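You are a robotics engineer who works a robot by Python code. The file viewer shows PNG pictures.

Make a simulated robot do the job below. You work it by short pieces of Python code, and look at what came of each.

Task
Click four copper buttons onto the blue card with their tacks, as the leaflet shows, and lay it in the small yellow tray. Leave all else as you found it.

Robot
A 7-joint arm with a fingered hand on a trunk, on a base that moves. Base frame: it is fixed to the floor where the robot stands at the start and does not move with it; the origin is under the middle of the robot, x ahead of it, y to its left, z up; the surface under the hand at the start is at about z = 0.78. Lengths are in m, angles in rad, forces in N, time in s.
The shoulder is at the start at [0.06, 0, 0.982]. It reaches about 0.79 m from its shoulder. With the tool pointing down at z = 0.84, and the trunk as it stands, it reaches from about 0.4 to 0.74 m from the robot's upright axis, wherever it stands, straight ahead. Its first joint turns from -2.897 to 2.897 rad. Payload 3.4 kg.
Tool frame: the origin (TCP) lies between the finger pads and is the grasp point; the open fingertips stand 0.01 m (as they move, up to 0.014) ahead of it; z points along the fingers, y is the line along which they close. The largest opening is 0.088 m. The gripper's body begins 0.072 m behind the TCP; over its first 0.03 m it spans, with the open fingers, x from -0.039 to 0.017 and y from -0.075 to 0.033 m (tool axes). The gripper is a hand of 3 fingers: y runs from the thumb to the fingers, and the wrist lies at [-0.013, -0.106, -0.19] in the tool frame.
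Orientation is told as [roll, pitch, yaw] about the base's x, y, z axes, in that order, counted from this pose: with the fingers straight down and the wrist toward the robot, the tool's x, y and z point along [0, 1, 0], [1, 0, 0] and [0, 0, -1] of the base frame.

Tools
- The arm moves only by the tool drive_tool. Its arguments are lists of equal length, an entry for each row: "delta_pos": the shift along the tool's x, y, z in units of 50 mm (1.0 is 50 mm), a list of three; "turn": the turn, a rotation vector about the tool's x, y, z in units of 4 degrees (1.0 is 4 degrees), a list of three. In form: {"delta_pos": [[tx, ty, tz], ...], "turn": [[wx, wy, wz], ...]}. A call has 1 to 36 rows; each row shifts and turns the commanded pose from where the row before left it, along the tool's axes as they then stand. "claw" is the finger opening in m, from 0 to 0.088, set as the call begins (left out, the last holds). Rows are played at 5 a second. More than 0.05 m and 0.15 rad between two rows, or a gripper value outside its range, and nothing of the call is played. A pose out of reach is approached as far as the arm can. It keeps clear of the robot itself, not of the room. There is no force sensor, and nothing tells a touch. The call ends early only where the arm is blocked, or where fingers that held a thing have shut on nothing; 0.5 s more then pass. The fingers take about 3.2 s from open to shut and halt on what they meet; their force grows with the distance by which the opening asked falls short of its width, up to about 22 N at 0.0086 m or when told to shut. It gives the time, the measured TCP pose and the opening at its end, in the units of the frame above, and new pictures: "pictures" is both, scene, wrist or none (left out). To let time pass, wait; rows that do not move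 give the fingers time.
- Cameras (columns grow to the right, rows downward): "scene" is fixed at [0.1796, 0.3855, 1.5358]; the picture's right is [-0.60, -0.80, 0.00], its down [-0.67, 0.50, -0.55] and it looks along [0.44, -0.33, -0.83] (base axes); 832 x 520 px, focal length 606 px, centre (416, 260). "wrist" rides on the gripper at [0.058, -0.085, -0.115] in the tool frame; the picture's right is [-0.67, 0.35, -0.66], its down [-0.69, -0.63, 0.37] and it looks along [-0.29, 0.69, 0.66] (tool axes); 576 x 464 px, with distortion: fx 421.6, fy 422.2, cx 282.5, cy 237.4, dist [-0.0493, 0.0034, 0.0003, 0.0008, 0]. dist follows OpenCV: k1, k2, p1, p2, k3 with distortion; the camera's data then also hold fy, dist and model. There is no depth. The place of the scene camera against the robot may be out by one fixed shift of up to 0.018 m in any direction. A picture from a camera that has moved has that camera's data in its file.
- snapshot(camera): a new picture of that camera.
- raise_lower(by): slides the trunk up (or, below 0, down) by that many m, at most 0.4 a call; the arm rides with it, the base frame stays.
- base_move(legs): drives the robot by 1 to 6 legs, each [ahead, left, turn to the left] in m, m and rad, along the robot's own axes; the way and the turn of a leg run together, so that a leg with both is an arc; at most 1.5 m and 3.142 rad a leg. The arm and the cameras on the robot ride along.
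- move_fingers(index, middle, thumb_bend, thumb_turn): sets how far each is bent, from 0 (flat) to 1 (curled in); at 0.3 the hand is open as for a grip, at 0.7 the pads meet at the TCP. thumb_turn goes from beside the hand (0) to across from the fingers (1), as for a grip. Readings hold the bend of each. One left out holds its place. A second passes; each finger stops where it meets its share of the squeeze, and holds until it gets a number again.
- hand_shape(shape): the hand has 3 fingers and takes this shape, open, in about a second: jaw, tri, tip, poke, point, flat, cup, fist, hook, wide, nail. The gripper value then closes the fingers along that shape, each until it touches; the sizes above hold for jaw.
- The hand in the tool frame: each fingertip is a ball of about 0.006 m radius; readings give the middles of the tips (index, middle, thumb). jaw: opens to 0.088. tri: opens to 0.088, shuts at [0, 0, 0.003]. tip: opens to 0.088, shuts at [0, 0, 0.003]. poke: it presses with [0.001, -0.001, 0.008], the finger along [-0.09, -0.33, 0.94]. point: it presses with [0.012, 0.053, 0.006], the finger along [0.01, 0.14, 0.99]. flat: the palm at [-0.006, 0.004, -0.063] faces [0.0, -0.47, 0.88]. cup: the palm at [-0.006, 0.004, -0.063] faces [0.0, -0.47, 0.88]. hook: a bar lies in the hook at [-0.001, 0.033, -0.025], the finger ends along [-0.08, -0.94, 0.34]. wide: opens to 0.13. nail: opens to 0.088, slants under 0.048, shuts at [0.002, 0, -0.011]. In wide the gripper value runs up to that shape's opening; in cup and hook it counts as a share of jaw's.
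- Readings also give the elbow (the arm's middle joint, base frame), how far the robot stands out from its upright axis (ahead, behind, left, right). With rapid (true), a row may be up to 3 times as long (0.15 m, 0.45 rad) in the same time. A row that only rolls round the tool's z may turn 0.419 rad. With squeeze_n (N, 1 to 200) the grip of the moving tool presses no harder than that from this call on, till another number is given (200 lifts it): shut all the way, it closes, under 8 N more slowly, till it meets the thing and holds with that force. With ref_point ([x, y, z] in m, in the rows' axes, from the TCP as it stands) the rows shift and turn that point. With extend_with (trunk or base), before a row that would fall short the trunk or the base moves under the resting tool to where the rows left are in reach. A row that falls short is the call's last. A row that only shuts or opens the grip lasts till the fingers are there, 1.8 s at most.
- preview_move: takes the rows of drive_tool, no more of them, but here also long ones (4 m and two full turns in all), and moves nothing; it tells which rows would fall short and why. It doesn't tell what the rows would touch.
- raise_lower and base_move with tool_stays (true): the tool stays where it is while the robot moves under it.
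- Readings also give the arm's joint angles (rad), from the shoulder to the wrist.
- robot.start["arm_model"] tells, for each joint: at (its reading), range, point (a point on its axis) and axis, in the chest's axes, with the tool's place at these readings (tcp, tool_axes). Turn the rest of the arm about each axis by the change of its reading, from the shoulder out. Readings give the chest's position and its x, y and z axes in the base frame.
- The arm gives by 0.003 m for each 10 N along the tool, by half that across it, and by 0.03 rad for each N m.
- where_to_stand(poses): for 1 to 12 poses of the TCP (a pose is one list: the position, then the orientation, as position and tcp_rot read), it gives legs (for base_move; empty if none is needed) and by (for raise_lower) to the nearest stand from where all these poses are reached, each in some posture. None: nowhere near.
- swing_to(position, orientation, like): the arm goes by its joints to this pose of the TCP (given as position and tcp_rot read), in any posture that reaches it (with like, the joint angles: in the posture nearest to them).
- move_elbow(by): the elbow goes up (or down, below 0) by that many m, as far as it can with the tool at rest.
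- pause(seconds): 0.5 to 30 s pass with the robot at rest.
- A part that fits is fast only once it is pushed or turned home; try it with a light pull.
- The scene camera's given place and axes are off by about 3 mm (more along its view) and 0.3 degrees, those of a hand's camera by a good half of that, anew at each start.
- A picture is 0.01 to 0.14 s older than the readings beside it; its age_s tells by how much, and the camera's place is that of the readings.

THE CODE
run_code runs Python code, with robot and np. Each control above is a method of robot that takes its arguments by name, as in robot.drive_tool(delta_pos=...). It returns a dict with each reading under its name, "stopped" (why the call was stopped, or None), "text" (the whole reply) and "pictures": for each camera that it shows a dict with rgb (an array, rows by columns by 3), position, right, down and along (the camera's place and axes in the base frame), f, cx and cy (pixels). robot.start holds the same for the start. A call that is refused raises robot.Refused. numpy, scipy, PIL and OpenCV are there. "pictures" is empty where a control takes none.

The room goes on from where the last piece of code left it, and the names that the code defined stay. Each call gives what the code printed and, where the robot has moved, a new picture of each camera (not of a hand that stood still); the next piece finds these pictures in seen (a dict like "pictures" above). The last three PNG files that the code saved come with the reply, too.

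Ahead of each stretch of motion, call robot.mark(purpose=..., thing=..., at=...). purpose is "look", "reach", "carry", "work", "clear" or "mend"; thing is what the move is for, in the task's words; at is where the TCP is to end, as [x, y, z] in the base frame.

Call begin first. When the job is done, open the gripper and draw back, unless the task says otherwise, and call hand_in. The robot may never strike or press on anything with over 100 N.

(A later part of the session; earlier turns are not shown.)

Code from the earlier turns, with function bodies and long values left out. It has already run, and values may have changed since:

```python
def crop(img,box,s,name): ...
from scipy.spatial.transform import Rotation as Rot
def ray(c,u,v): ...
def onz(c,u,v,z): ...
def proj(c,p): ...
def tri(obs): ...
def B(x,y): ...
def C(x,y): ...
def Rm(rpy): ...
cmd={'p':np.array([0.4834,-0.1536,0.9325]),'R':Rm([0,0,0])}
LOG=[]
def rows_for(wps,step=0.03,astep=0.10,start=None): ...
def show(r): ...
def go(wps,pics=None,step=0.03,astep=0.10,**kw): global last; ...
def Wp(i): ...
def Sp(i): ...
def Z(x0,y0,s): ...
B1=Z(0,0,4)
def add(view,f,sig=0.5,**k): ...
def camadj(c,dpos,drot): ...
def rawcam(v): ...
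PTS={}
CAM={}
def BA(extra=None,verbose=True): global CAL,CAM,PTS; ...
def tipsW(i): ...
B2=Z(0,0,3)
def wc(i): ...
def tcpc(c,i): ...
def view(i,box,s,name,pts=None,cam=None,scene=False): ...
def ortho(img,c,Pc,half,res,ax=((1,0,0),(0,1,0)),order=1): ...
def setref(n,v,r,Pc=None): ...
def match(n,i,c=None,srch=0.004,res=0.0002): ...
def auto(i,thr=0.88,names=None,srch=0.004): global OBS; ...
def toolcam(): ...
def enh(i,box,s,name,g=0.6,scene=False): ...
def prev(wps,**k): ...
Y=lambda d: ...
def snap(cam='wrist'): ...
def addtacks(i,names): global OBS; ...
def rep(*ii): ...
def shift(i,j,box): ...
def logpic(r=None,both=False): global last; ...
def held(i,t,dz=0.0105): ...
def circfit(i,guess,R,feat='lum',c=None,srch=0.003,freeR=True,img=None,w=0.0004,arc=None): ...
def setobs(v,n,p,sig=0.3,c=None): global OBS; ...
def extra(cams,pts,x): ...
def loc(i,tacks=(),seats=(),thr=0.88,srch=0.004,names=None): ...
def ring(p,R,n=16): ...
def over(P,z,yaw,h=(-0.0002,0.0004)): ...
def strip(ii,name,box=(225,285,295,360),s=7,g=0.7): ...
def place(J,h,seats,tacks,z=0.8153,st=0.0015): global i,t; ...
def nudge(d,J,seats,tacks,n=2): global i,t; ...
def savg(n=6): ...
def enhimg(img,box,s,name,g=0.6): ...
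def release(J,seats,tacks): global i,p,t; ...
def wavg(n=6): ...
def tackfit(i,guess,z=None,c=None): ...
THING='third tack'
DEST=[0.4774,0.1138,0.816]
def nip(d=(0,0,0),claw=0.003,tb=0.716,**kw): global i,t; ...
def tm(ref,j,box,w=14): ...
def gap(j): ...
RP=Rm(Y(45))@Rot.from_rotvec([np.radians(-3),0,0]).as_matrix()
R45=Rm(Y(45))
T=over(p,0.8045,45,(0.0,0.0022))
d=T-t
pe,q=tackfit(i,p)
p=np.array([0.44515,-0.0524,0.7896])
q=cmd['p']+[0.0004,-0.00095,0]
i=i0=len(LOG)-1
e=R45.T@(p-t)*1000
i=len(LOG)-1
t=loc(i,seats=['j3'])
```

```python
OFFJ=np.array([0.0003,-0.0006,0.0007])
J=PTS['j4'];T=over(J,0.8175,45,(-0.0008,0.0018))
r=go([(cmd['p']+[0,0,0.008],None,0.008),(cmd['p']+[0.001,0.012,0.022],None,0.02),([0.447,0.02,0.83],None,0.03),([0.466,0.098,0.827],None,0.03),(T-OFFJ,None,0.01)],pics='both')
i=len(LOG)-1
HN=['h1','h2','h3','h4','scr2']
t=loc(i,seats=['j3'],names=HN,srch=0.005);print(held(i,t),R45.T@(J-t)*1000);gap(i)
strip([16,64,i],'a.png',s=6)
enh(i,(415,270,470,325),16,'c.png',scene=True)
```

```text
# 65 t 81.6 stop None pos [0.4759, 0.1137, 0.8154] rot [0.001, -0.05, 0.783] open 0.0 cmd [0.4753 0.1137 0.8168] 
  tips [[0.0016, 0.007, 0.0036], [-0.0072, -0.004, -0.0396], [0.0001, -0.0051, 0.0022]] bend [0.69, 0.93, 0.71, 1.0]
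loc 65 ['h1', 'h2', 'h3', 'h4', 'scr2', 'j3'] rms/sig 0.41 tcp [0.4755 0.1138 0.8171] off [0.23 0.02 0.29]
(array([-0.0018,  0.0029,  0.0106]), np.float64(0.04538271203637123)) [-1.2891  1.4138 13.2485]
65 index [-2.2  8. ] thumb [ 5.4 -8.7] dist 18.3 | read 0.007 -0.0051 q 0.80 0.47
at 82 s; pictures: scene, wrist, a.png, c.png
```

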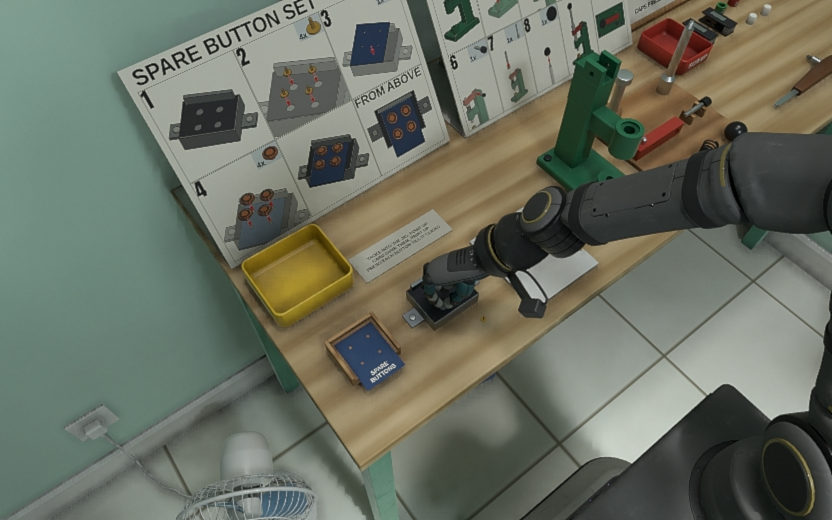

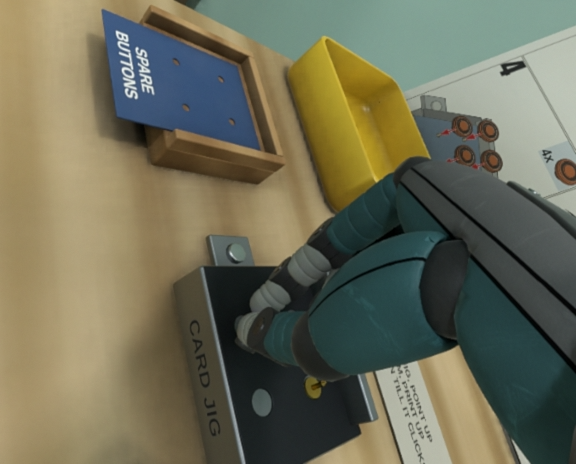

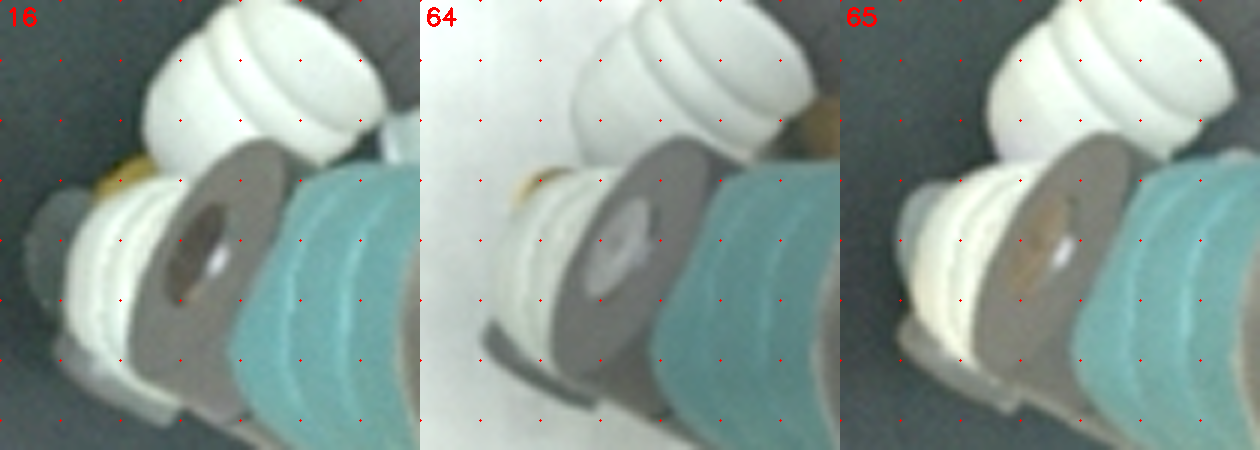

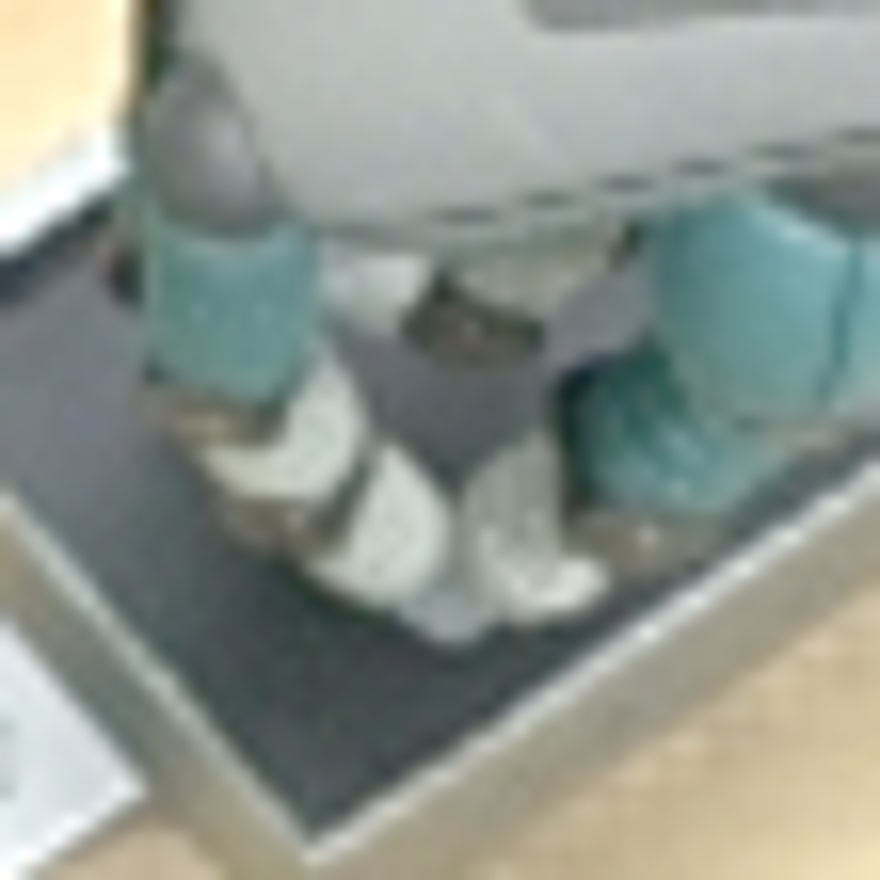

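```python
im=savg()
enhimg(im,(470,305,498,332),30,'c.png',1.0)
print(onz(CAM['S'],484,318,0.785))
w=wavg()
enhimg(w,(292,365,337,410),20,'a.png',0.6)
view(65,(292,365,337,410),20,'b.png',ring(PTS['j2'],0.00475)+[PTS['j2']+[0,0,0.0003],PTS['j2']+[0,0,0.0083]])
```

```text
[0.4359 0.0723 0.785 ]
at 82 s; pictures: c.png, a.png, b.png
```

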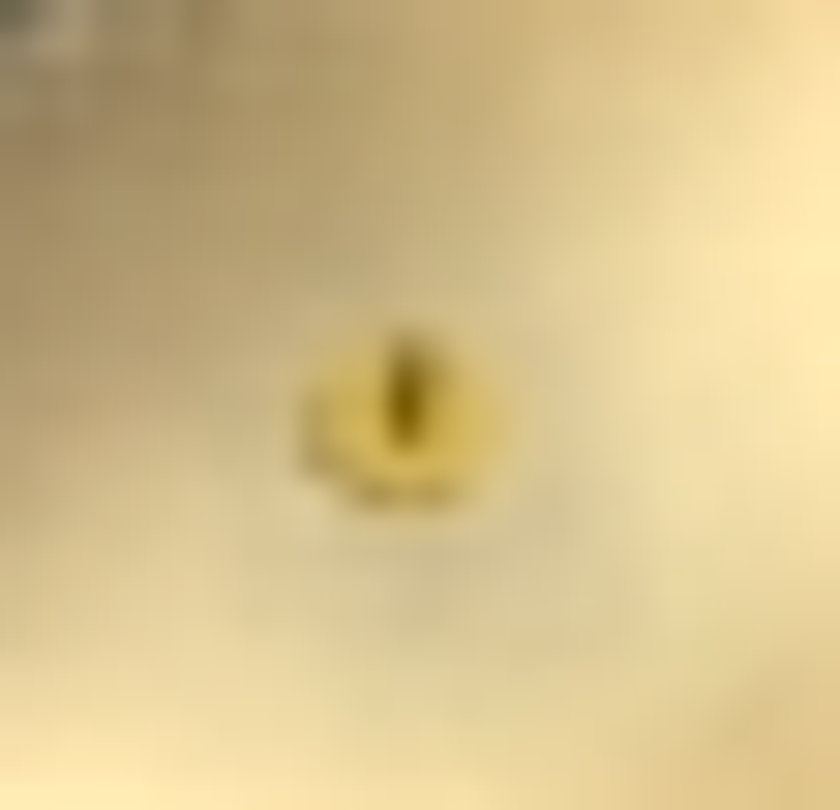

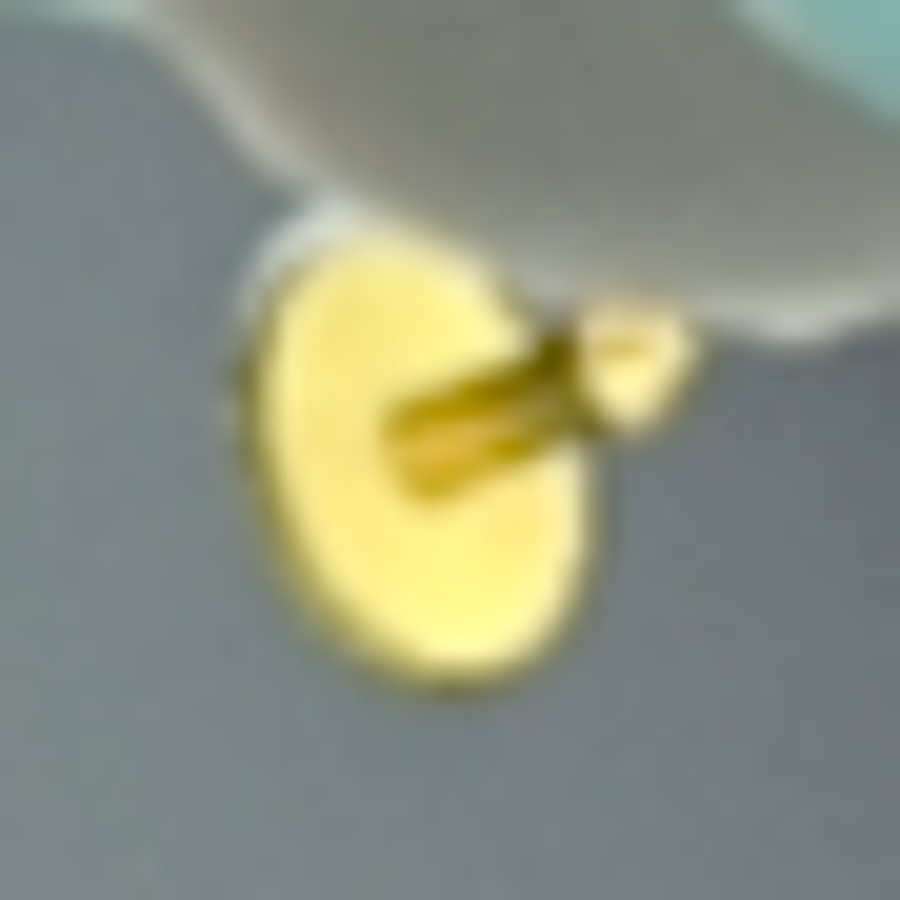

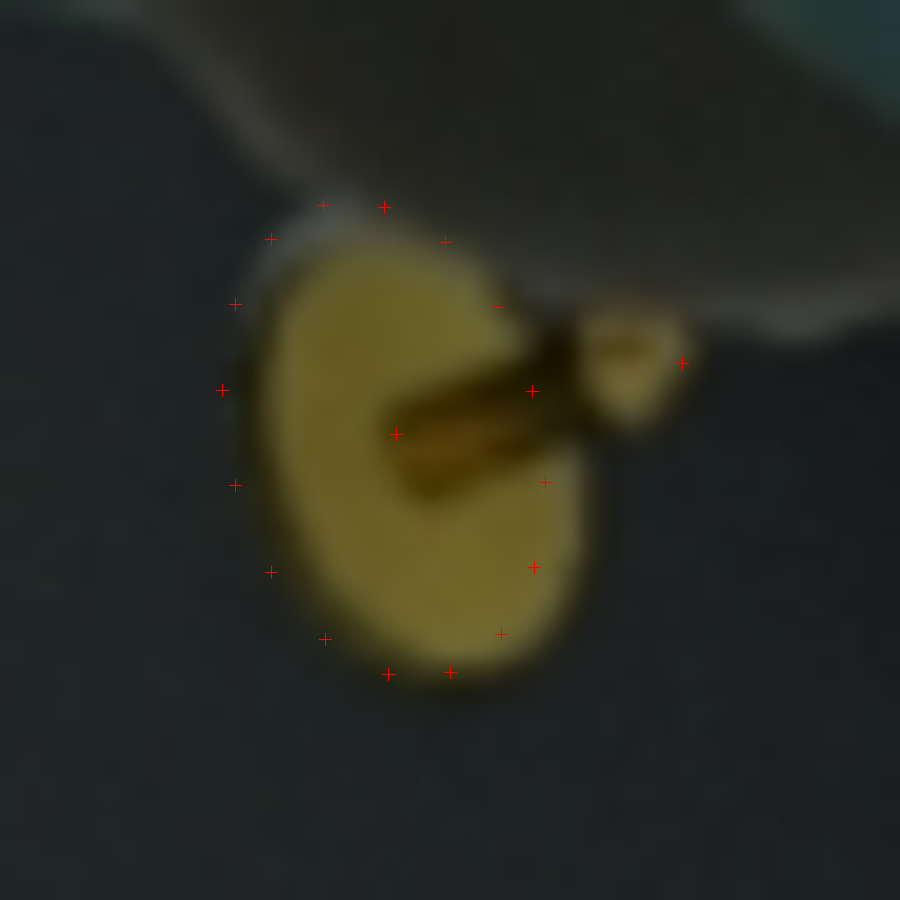

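```python
pS=(470+402/30-.5,305+425/30-.5)
p=onz(CAM['S'],*pS,0.7840);print(p)
T=over(p,0.7945,45,(0.0002,0.0012))
robot.mark(purpose='mend',thing='third tack',at=T.tolist())
r=robot.move_fingers(thumb_bend=0.685);show(r)
r=go([(cmd['p']+[-0.004,-0.003,0.004],),([0.446,0.085,0.82],None,0.02),(T+[0,0,0.017]-OFFJ,None,0.01)],pics='both',squeeze_n=4)
i=len(LOG)-1
t=loc(i,['p1'],seats=['j3','j4'],names=HN,srch=0.005)
pw,q=tackfit(i,p);print(pw,q);print(tri([(CAM['S'],*pS),(CAM[i],*proj(CAM[i],pw))]));gap(i)
view(i,(190,280,300,370),9,'a.png',[pw,pw+[0,0,0.008]])
```

```text
[0.4364 0.0738 0.784 ]
t 82.7 stop None pos [0.4758, 0.1135, 0.8155] rot [0.001, -0.05, 0.783] open 0.0 cmd [0.4753 0.1137 0.8168] 
  tips [[0.0016, 0.007, 0.0036], [-0.0072, -0.004, -0.0396], [0.0017, -0.0075, 0.0019]] bend [0.69, 0.93, 0.68, 1.0]
# 66 t 84.2 stop None pos [0.4356, 0.0719, 0.8103] rot [-0.003, -0.052, 0.783] open 0.0016 cmd [0.4354 0.0734 0.8108] 
  tips [[0.0016, 0.007, 0.0036], [-0.0072, -0.004, -0.0396], [0.0004, -0.0093, 0.0018]] bend [0.69, 0.93, 0.67, 1.0]
loc 66 ['h2', 'h3', 'j3', 'j4'] rms/sig 2.83 tcp [0.4348 0.072  0.8133] off [-0.59 -1.43  2.54]
[0.4353 0.0716 0.784 ] 0.26810529828071594
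(array([0.4378, 0.0722, 0.7804]), [array([ 0.01, -0.12]), array([-0.35, -0.05])])
66 index [0.1 8.1] thumb [ 0.1 -9.4] dist 17.5 | read 0.007 -0.0093 q 0.88 0.82
at 84 s; pictures: scene, wrist, a.png
```

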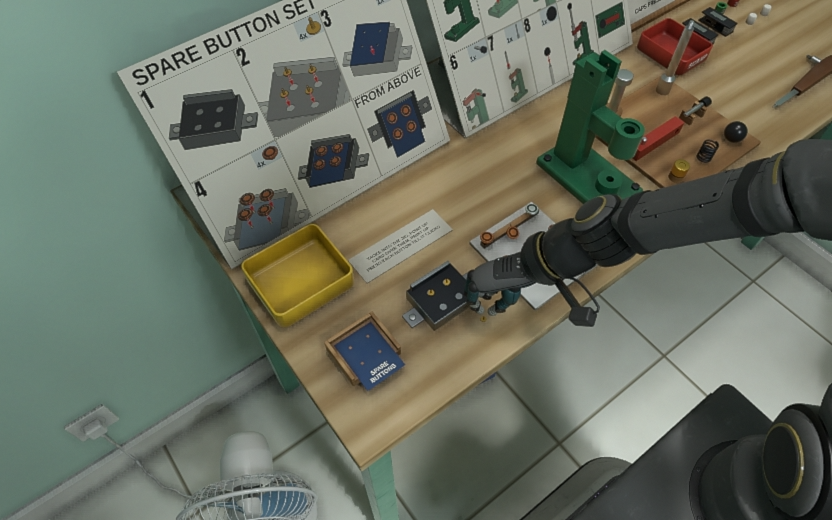

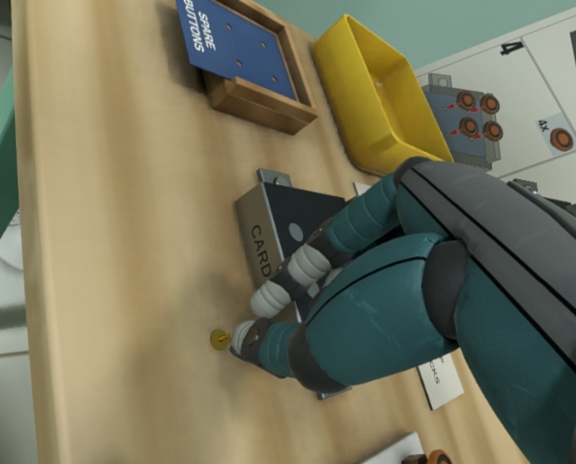

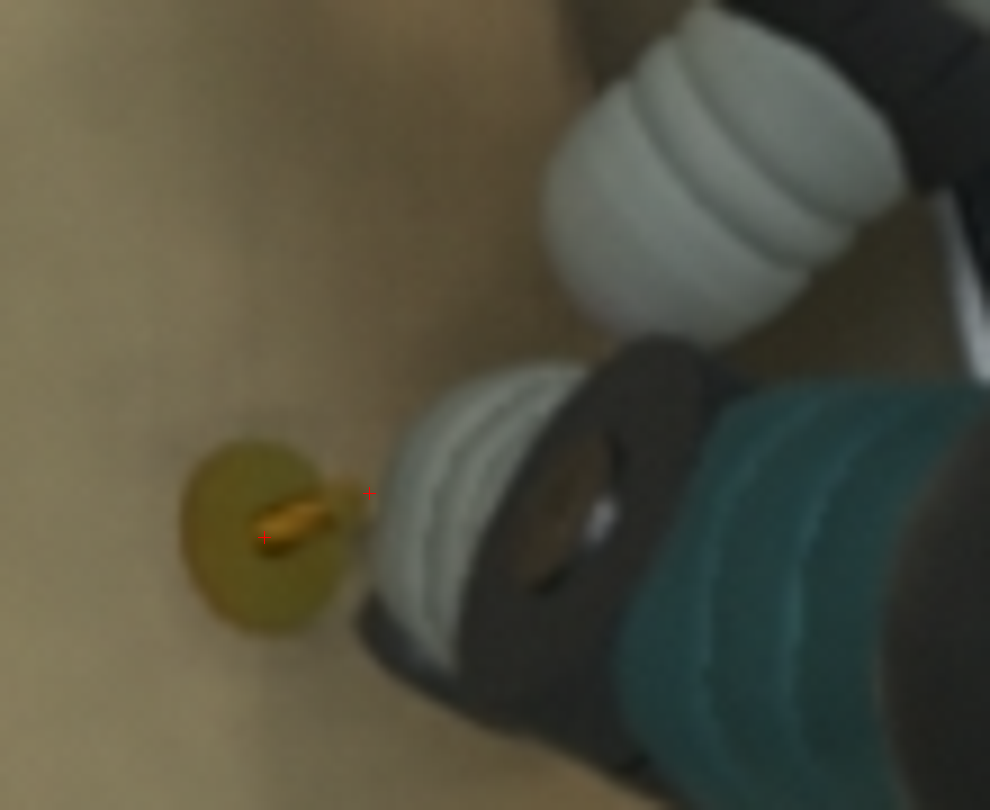

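```python
setref('ct',16,0.010,[0.4545,0.225,PTS['h1'][2]])
for n in('h1','h2','h3','h4','ct','l1','l2','x1'):
    m=match(n,66,camadj(Wp(66),cmd['R']@CAL[6:9],cmd['R']@CAL[9:12]));print(n,m and (round(float(m[1]),2),m[2]*1000))
HN2=['h1','h2','h3','h4','ct','l1','l2']
t=loc(66,seats=['j4'],names=HN2,thr=0.8)
pw,q=tackfit(i,p);print(pw,q);print(tri([(CAM['S'],*pS),(CAM[i],*proj(CAM[i],pw))]))
# jig's foot: the table's height
print(tri([(CAM[1],*B1(238,899)),(CAM[2],*B2(322,505)),(CAM[3],*B2(383,460)),(CAM[7],*B2(578,266))]))
view(66,(0,0,576,464),2,'c.png',list(PTS.values()))
```

```text
h1 (0.86, array([-1.969 , -2.2231,  0.    ]))
h2 (0.93, array([-1.7434, -2.1047,  0.    ]))
h3 (0.91, array([-1.505 , -2.0733,  0.    ]))
h4 (0.75, array([-1.4979, -2.0791,  0.    ]))
ct (0.96, array([-0.8728, -1.7861,  0.    ]))
l1 (1.0, array([-1.9109, -0.5741,  0.    ]))
l2 (0.95, array([-1.6013, -0.578 ,  0.    ]))
x1 (0.24, array([-1.5032, -0.7219,  0.    ]))
loc 66 ['h1', 'h2', 'h3', 'ct', 'l1', 'l2', 'j4'] rms/sig 0.68 tcp [0.4359 0.0727 0.812 ] off [ 0.46 -0.71  1.22]
[0.4354 0.0724 0.784 ] 0.2635853588581085
(array([0.4373, 0.0728, 0.7816]), [array([ 0.01, -0.01]), array([-0.01,  0.06])])
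(array([0.4641, 0.0607, 0.7823]), [array([-0.26, -0.07]), array([0.57, 0.5 ]), array([-0.26, -0.57]), array([-0.12,  0.04])])
at 84 s; pictures: c.png
```

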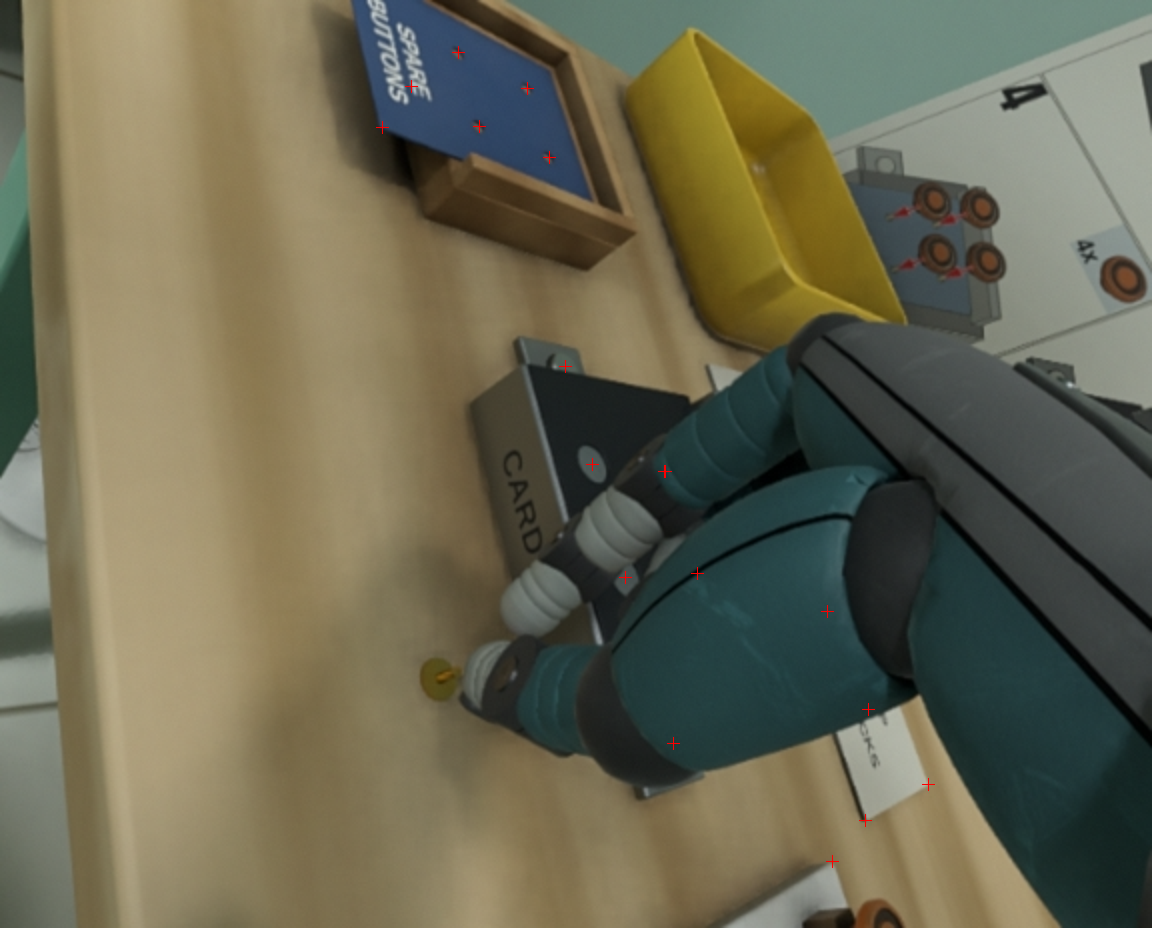

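```python
u66=proj(CAM[66],pw);p=onz(CAM[66],*u66,0.7828)
T=over(p,0.7935,45,(0.0002,0.0010));d=T-t;print(d)
r=go([(cmd['p']+[d[0],d[1],d[2]*0.55],None,0.005),(cmd['p']+d,None,0.0025)],pics='wrist');i=len(LOG)-1
t=loc(i,seats=['j4'],names=HN2,thr=0.8)
pw,q=tackfit(i,p);print(pw,q,'rel',R45.T@(pw-t)*1000);print(tri([(CAM['S'],*pS),(CAM[66],*u66),(CAM[i],*proj(CAM[i],pw))]));gap(i)
print('thumb',shift(66,i,(245,325,280,355)),'index',shift(66,i,(262,280,285,300)))
strip([56,66,i],'a.png',s=6)
```

```text
[-0.0001 -0.001  -0.0185]
# 67 t 86.2 stop None pos [0.4362, 0.0704, 0.7922] rot [-0.003, -0.051, 0.782] open 0.0016 cmd [0.4353 0.0725 0.7923] 
  tips [[0.0016, 0.007, 0.0036], [-0.0072, -0.004, -0.0396], [0.0004, -0.0093, 0.0018]] bend [0.69, 0.93, 0.67, 1.0]
loc 67 ['h2', 'h3', 'l2'] rms/sig 0.31 tcp [0.4364 0.072  0.7933] off [ 1.08 -0.51  1.03]
[0.4368 0.0727 0.7828] 0.09699524939060211 rel [ 0.2073  0.786  10.5099]
(array([0.4373, 0.0728, 0.7819]), [array([ 0.03, -0.1 ]), array([ 0.37, -0.19]), array([-0.69,  0.11])])
67 index [0.8 8.1] thumb [ 0.4 -9.3] dist 17.4 | read 0.007 -0.0093 q 0.91 0.77
thumb (array([0.0399, 0.0258]), 0.995) index (array([0.1337, 0.1834]), 0.996)
at 86 s; pictures: scene, wrist, a.png
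```

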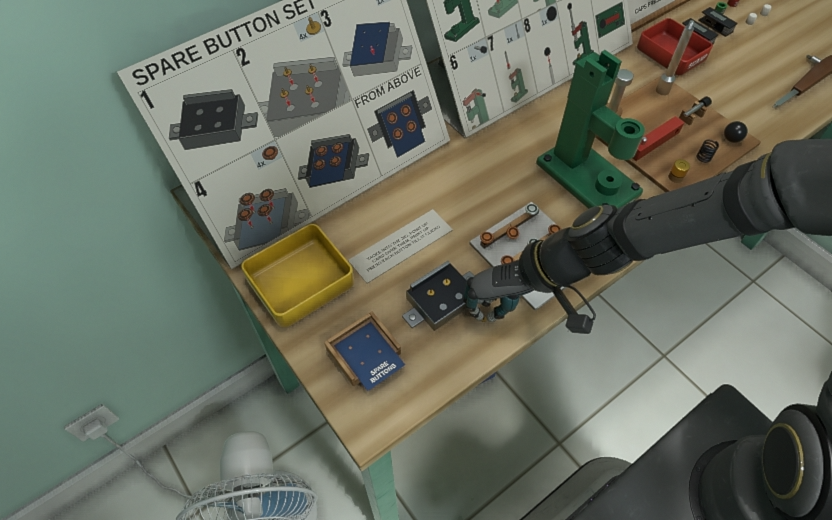

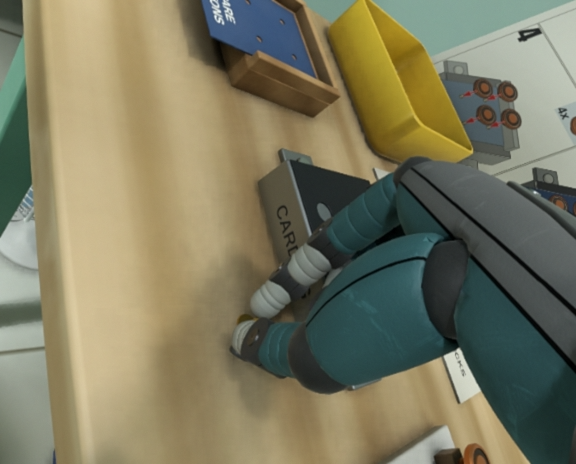

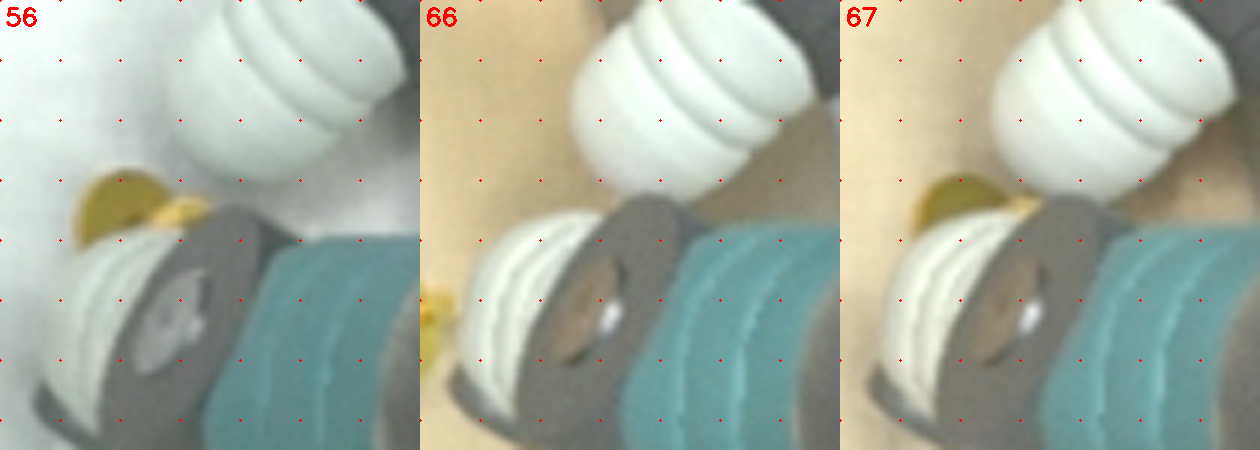

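```python
u67=proj(CAM[67],pw);p=(onz(CAM[67],*u67,0.7823)+onz(CAM[66],*u66,0.7823))/2;print(p)
q=cmd['p']+[-0.00017,-0.0005,-0.0009]
r=go([(q,),(q,)],pics='wrist');i=len(LOG)-1
t=loc(i,names=HN2,thr=0.8)
pw,q=tackfit(i,p);print(pw,q,'rel',R45.T@(pw-t)*1000,R45.T@(p-t)*1000);gap(i)
print('thumb',shift(67,i,(245,325,280,355)),'index',shift(67,i,(262,280,285,300)),'jig',shift(67,i,(262,180,295,240)))
strip([56,67,i],'a.png',s=6)
```

```text
[0.437  0.0727 0.7823]
# 68 t 86.7 stop None pos [0.4349, 0.071, 0.7907] rot [-0.003, -0.051, 0.782] open 0.0016 cmd [0.4351 0.072  0.7914] 
  tips [[0.0016, 0.007, 0.0036], [-0.0072, -0.004, -0.0396], [0.0004, -0.0093, 0.0018]] bend [0.69, 0.93, 0.67, 1.0]
loc 68 ['h1', 'h2', 'h3', 'l2'] rms/sig 0.47 tcp [0.4362 0.0713 0.7922] off [ 1.07 -0.71  0.84]
[0.4366 0.0722 0.7823] 0.10779717564582825 rel [0.3518 0.9462 9.9226] [0.491  1.5757 9.9226]
68 index [0.8 8.1] thumb [ 0.4 -9.3] dist 17.4 | read 0.007 -0.0093 q 0.91 0.76
thumb (array([0.0318, 0.0818]), 0.996) index (array([0.0111, 0.018 ]), 0.998) jig (array([ 1.4699, -2.9989]), 0.991)
at 87 s; pictures: scene, wrist, a.png
```

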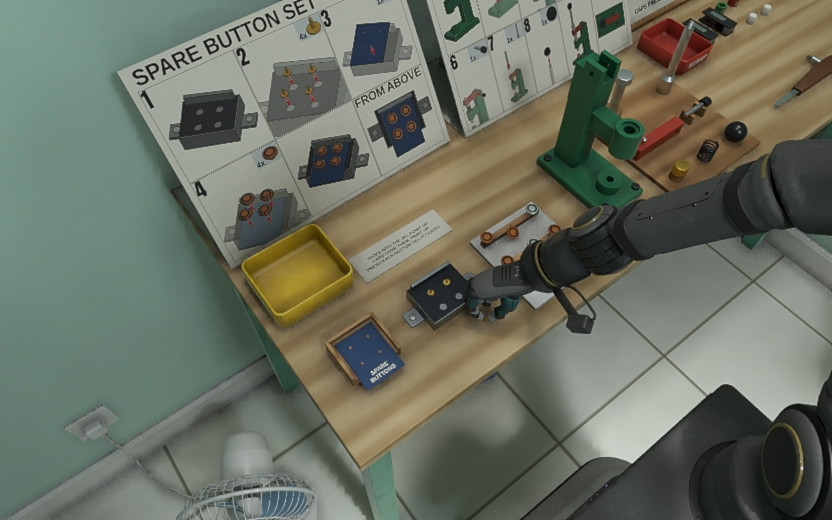

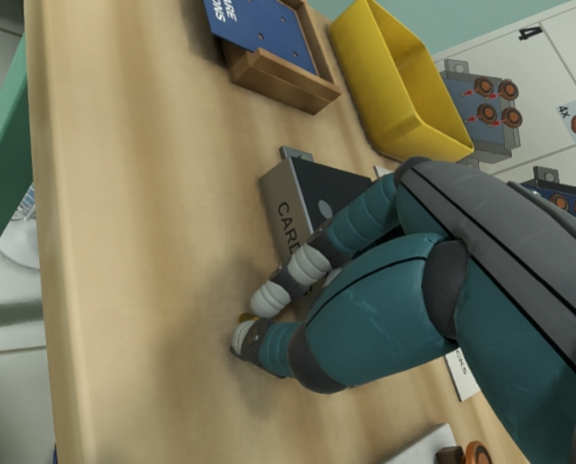

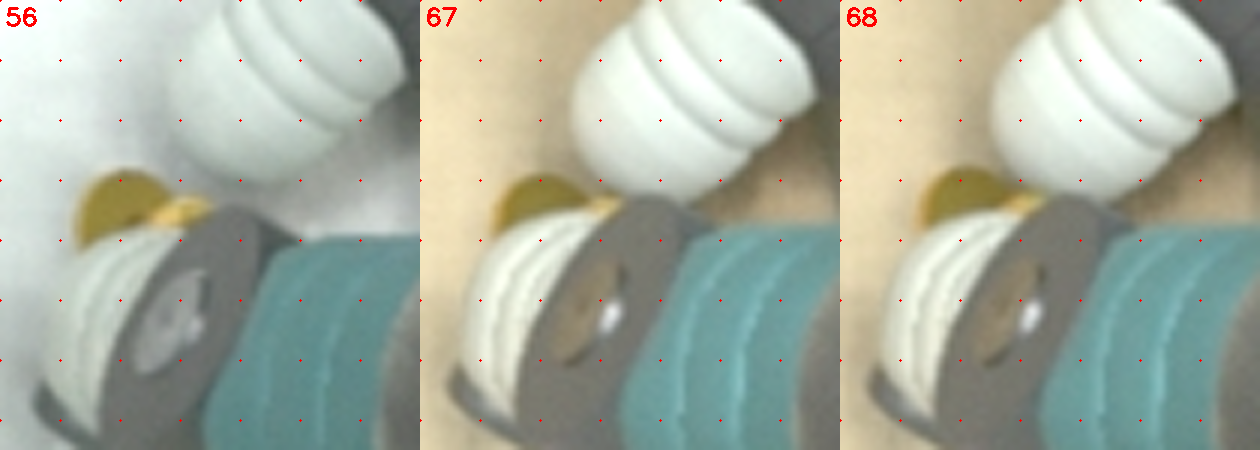

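```python
r=robot.move_fingers(thumb_bend=0.722);i=logpic(r);gap(i)
t=loc(i,names=HN2,thr=0.8);pw,q=tackfit(i,p);print(pw,q,'rel',R45.T@(pw-t)*1000)
strip([63,68,i],'a.png',s=6)
```

```text
# 69 t 87.8 stop None pos [0.4348, 0.0709, 0.7908] rot [-0.003, -0.051, 0.782] open 0.0001 cmd [0.4351 0.072  0.7914] 
  tips [[0.001, 0.0082, 0.0031], [-0.0072, -0.004, -0.0396], [0.0014, -0.0041, 0.0003]] bend [0.67, 0.93, 0.72, 1.0]
69 index [0.5 8.6] thumb [ 0.3 -2.6] dist 11.3 | read 0.0082 -0.0041 q 0.91 0.77
loc 69 ['h1', 'h2', 'h3', 'l2'] rms/sig 0.63 tcp [0.4361 0.0712 0.7924] off [ 0.98 -0.8   0.98]
[0.4419 0.0716 0.7823] 0.039003703743219376 rel [-3.772   4.36   10.0628]
at 88 s; pictures: scene, wrist, a.png
```

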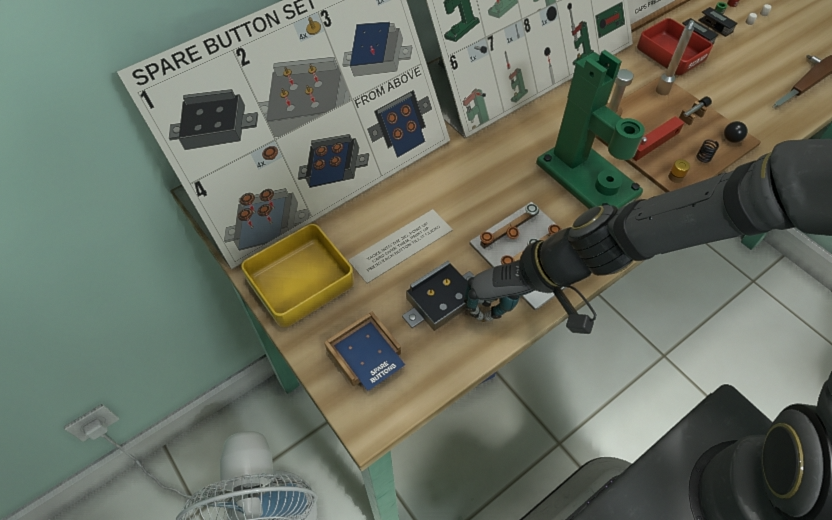

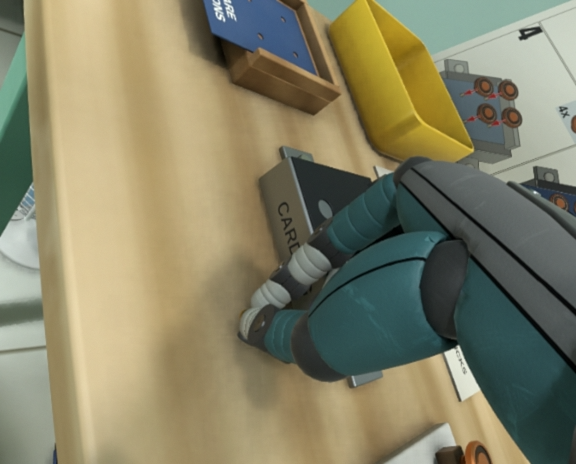

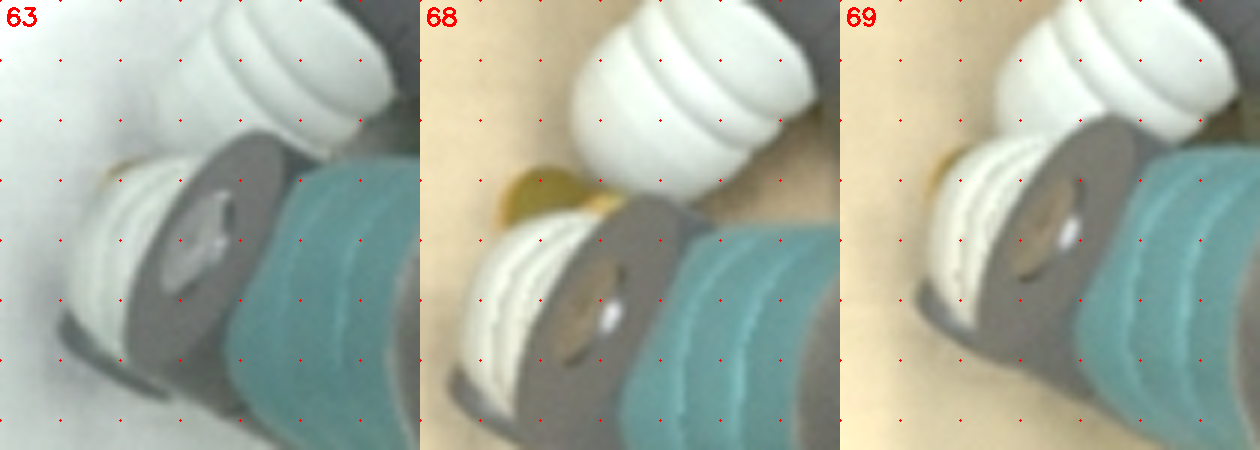

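```python
robot.mark(purpose='carry',thing=THING,at=DEST)
go([(cmd['p']+[0,0,0.004],)],step=0.002,pics='both');i=len(LOG)-1
t=loc(i,names=HN2,thr=0.8);gap(i)
strip([68,69,i],'a.png',s=6)
enh(i,(460,285,510,335),16,'c.png',scene=True,g=1)
```

```text
# 70 t 88.7 stop None pos [0.4351, 0.0715, 0.7961] rot [-0.003, -0.051, 0.782] open 0.0001 cmd [0.4351 0.072  0.7954] 
  tips [[0.001, 0.0082, 0.0031], [-0.0072, -0.004, -0.0396], [0.0005, -0.0027, 0.0019]] bend [0.68, 0.93, 0.71, 1.0]
loc 70 ['h1', 'h2', 'h3', 'l2'] rms/sig 0.52 tcp [0.4356 0.0713 0.7959] off [ 0.46 -0.72  0.56]
70 index [0.6 8.2] thumb [-0.7 -2.8] dist 11.1 | read 0.0082 -0.0027 q 0.93 0.81
at 89 s; pictures: scene, wrist, a.png, c.png
```

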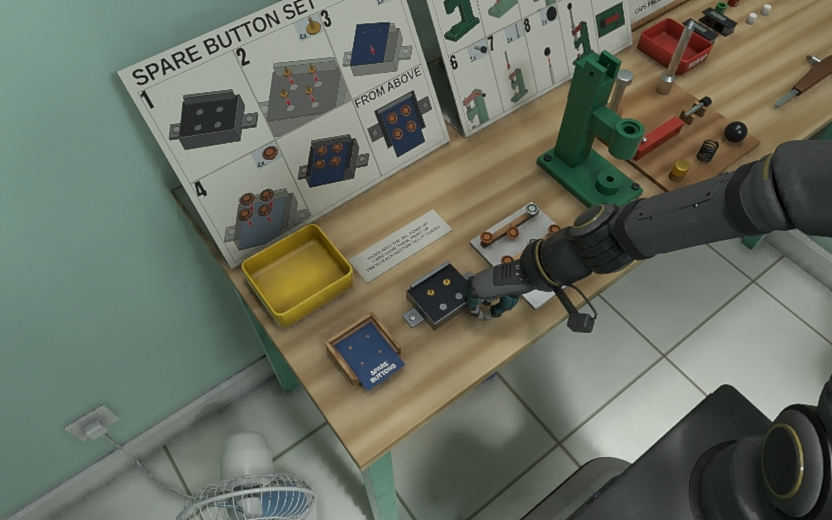

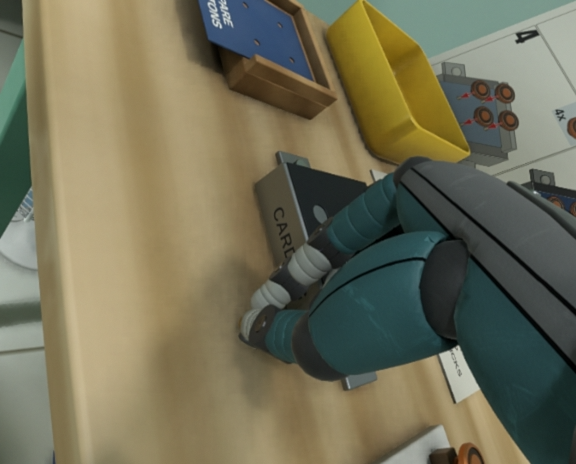

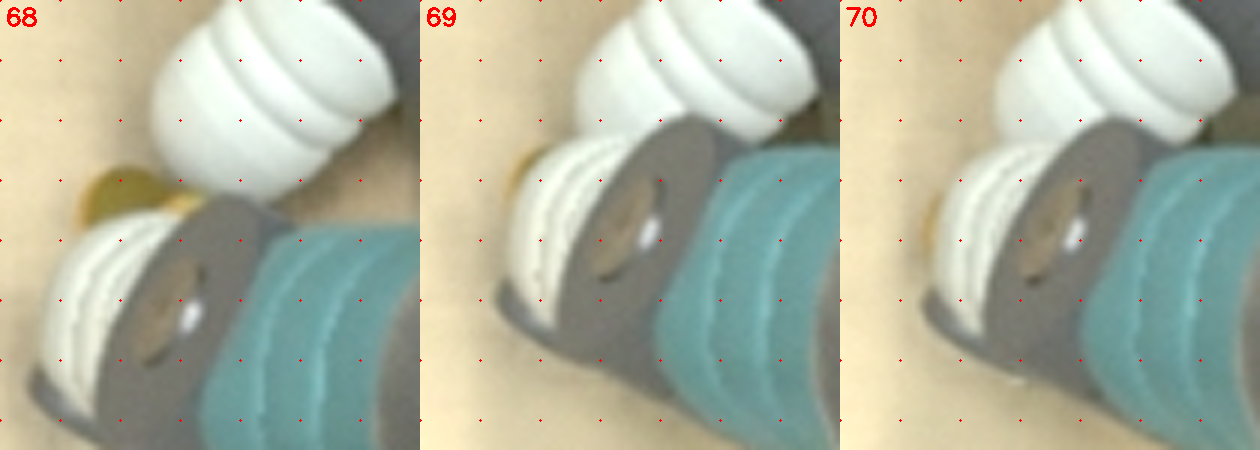

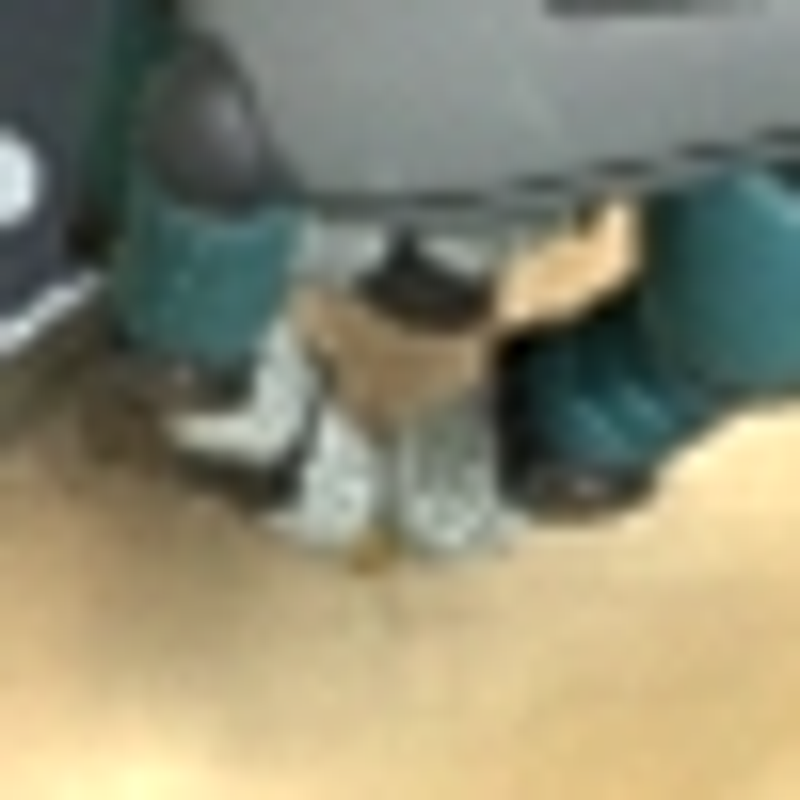

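```python
p=np.array([0.4385,0.0715,0.7823])
RP=Rm(Y(45))@Rot.from_rotvec([np.radians(-4),0,0]).as_matrix()
T=over(p,0.7925,45,(-0.0001,0.0000));d=T-t;print(d)
robot.mark(purpose='mend',thing='third tack',at=T.tolist())
r=go([(cmd['p'],),(cmd['p']+d,RP,0.002),(cmd['p']+d,)],claw=0.008,pics='wrist');i=len(LOG)-1
t=loc(i,names=HN2,thr=0.8)
pw,q=tackfit(i,p);print(pw,q,'rel',R45.T@(pw-t)*1000);gap(i)
strip([56,68,i],'a.png',s=6)
```

```text
[ 0.0028  0.0003 -0.0034]
# 71 t 90.2 stop None pos [0.4381, 0.072, 0.7918] rot [-0.001, -0.065, 0.781] open 0.0083 cmd [0.438  0.0723 0.7919] 
  tips [[0.0003, 0.0099, 0.0025], [-0.0072, -0.004, -0.0396], [0.0002, -0.0092, 0.0034]] bend [0.66, 0.93, 0.67, 1.0]
loc 71 ['h2', 'h3', 'l2'] rms/sig 0.21 tcp [0.4386 0.0709 0.7931] off [ 0.66 -1.42  1.18]
[0.4396 0.0723 0.7823] 0.13086897134780884 rel [ 0.2817  1.7161 10.8154]
71 index [ 0.2 10.5] thumb [  0.3 -10.6] dist 21.1 | read 0.0099 -0.0092 q 0.91 0.78
at 90 s; pictures: scene, wrist, a.png
```

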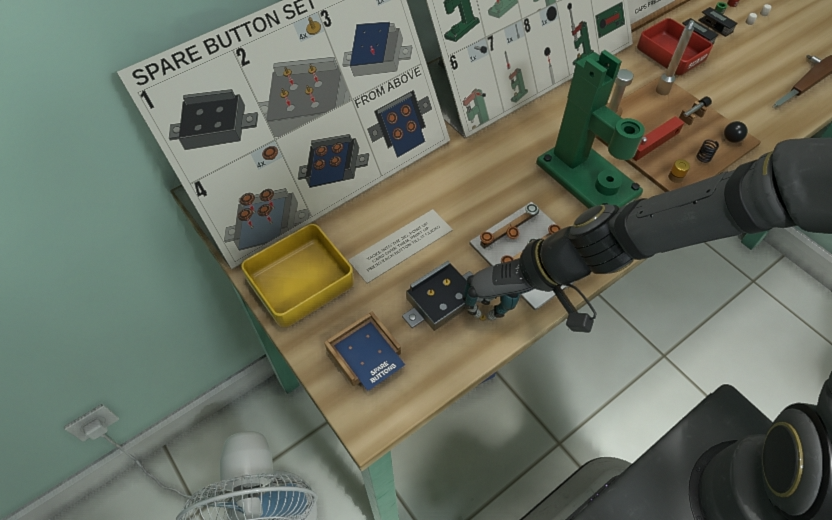

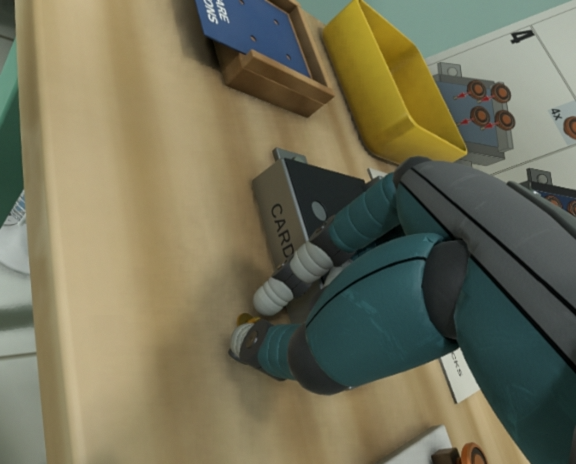

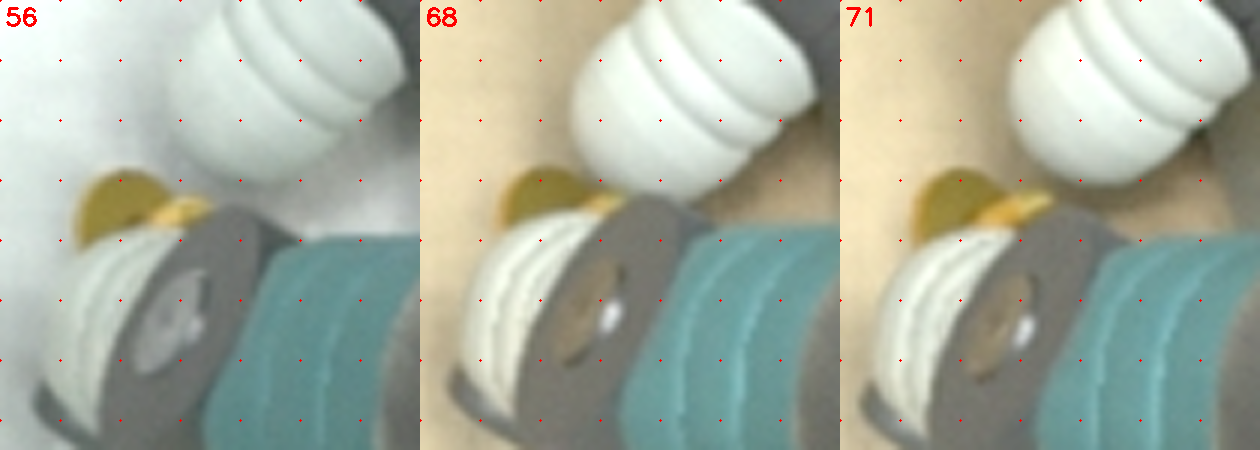

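```python
p=pw
q=cmd['p']+[0.00076,0.0012,-0.0009]
r=go([(q,),(q,)],pics='wrist');i=len(LOG)-1
t=loc(i,names=HN2,thr=0.8)
pw,q=tackfit(i,p);print(pw,q,'rel',R45.T@(pw-t)*1000,R45.T@(p-t)*1000);gap(i)
print('thumb',shift(71,i,(245,325,280,355)),'index',shift(71,i,(266,276,288,296)))
strip([56,71,i],'a.png',s=6)
```

```text
# 72 t 91.0 stop None pos [0.4389, 0.0712, 0.791] rot [0.001, -0.065, 0.781] open 0.0081 cmd [0.4387 0.0735 0.791 ] 
  tips [[0.0003, 0.0099, 0.0025], [-0.0072, -0.004, -0.0396], [0.0002, -0.0092, 0.0034]] bend [0.66, 0.93, 0.67, 1.0]
loc 72 ['h2', 'h3', 'l2'] rms/sig 0.36 tcp [0.4392 0.0718 0.7921] off [ 0.48 -1.65  1.07]
[0.4398 0.0721 0.7823] 0.11717689037322998 rel [-0.1804  0.6214  9.8133] [0.0149 0.6252 9.8133]
72 index [ 0.2 10.4] thumb [  0.3 -10.7] dist 21.1 | read 0.0099 -0.0092 q 0.90 0.76
thumb (array([-0.288 , -0.0894]), 0.995) index (array([0.2388, 0.2168]), 0.998)
at 91 s; pictures: scene, wrist, a.png
```

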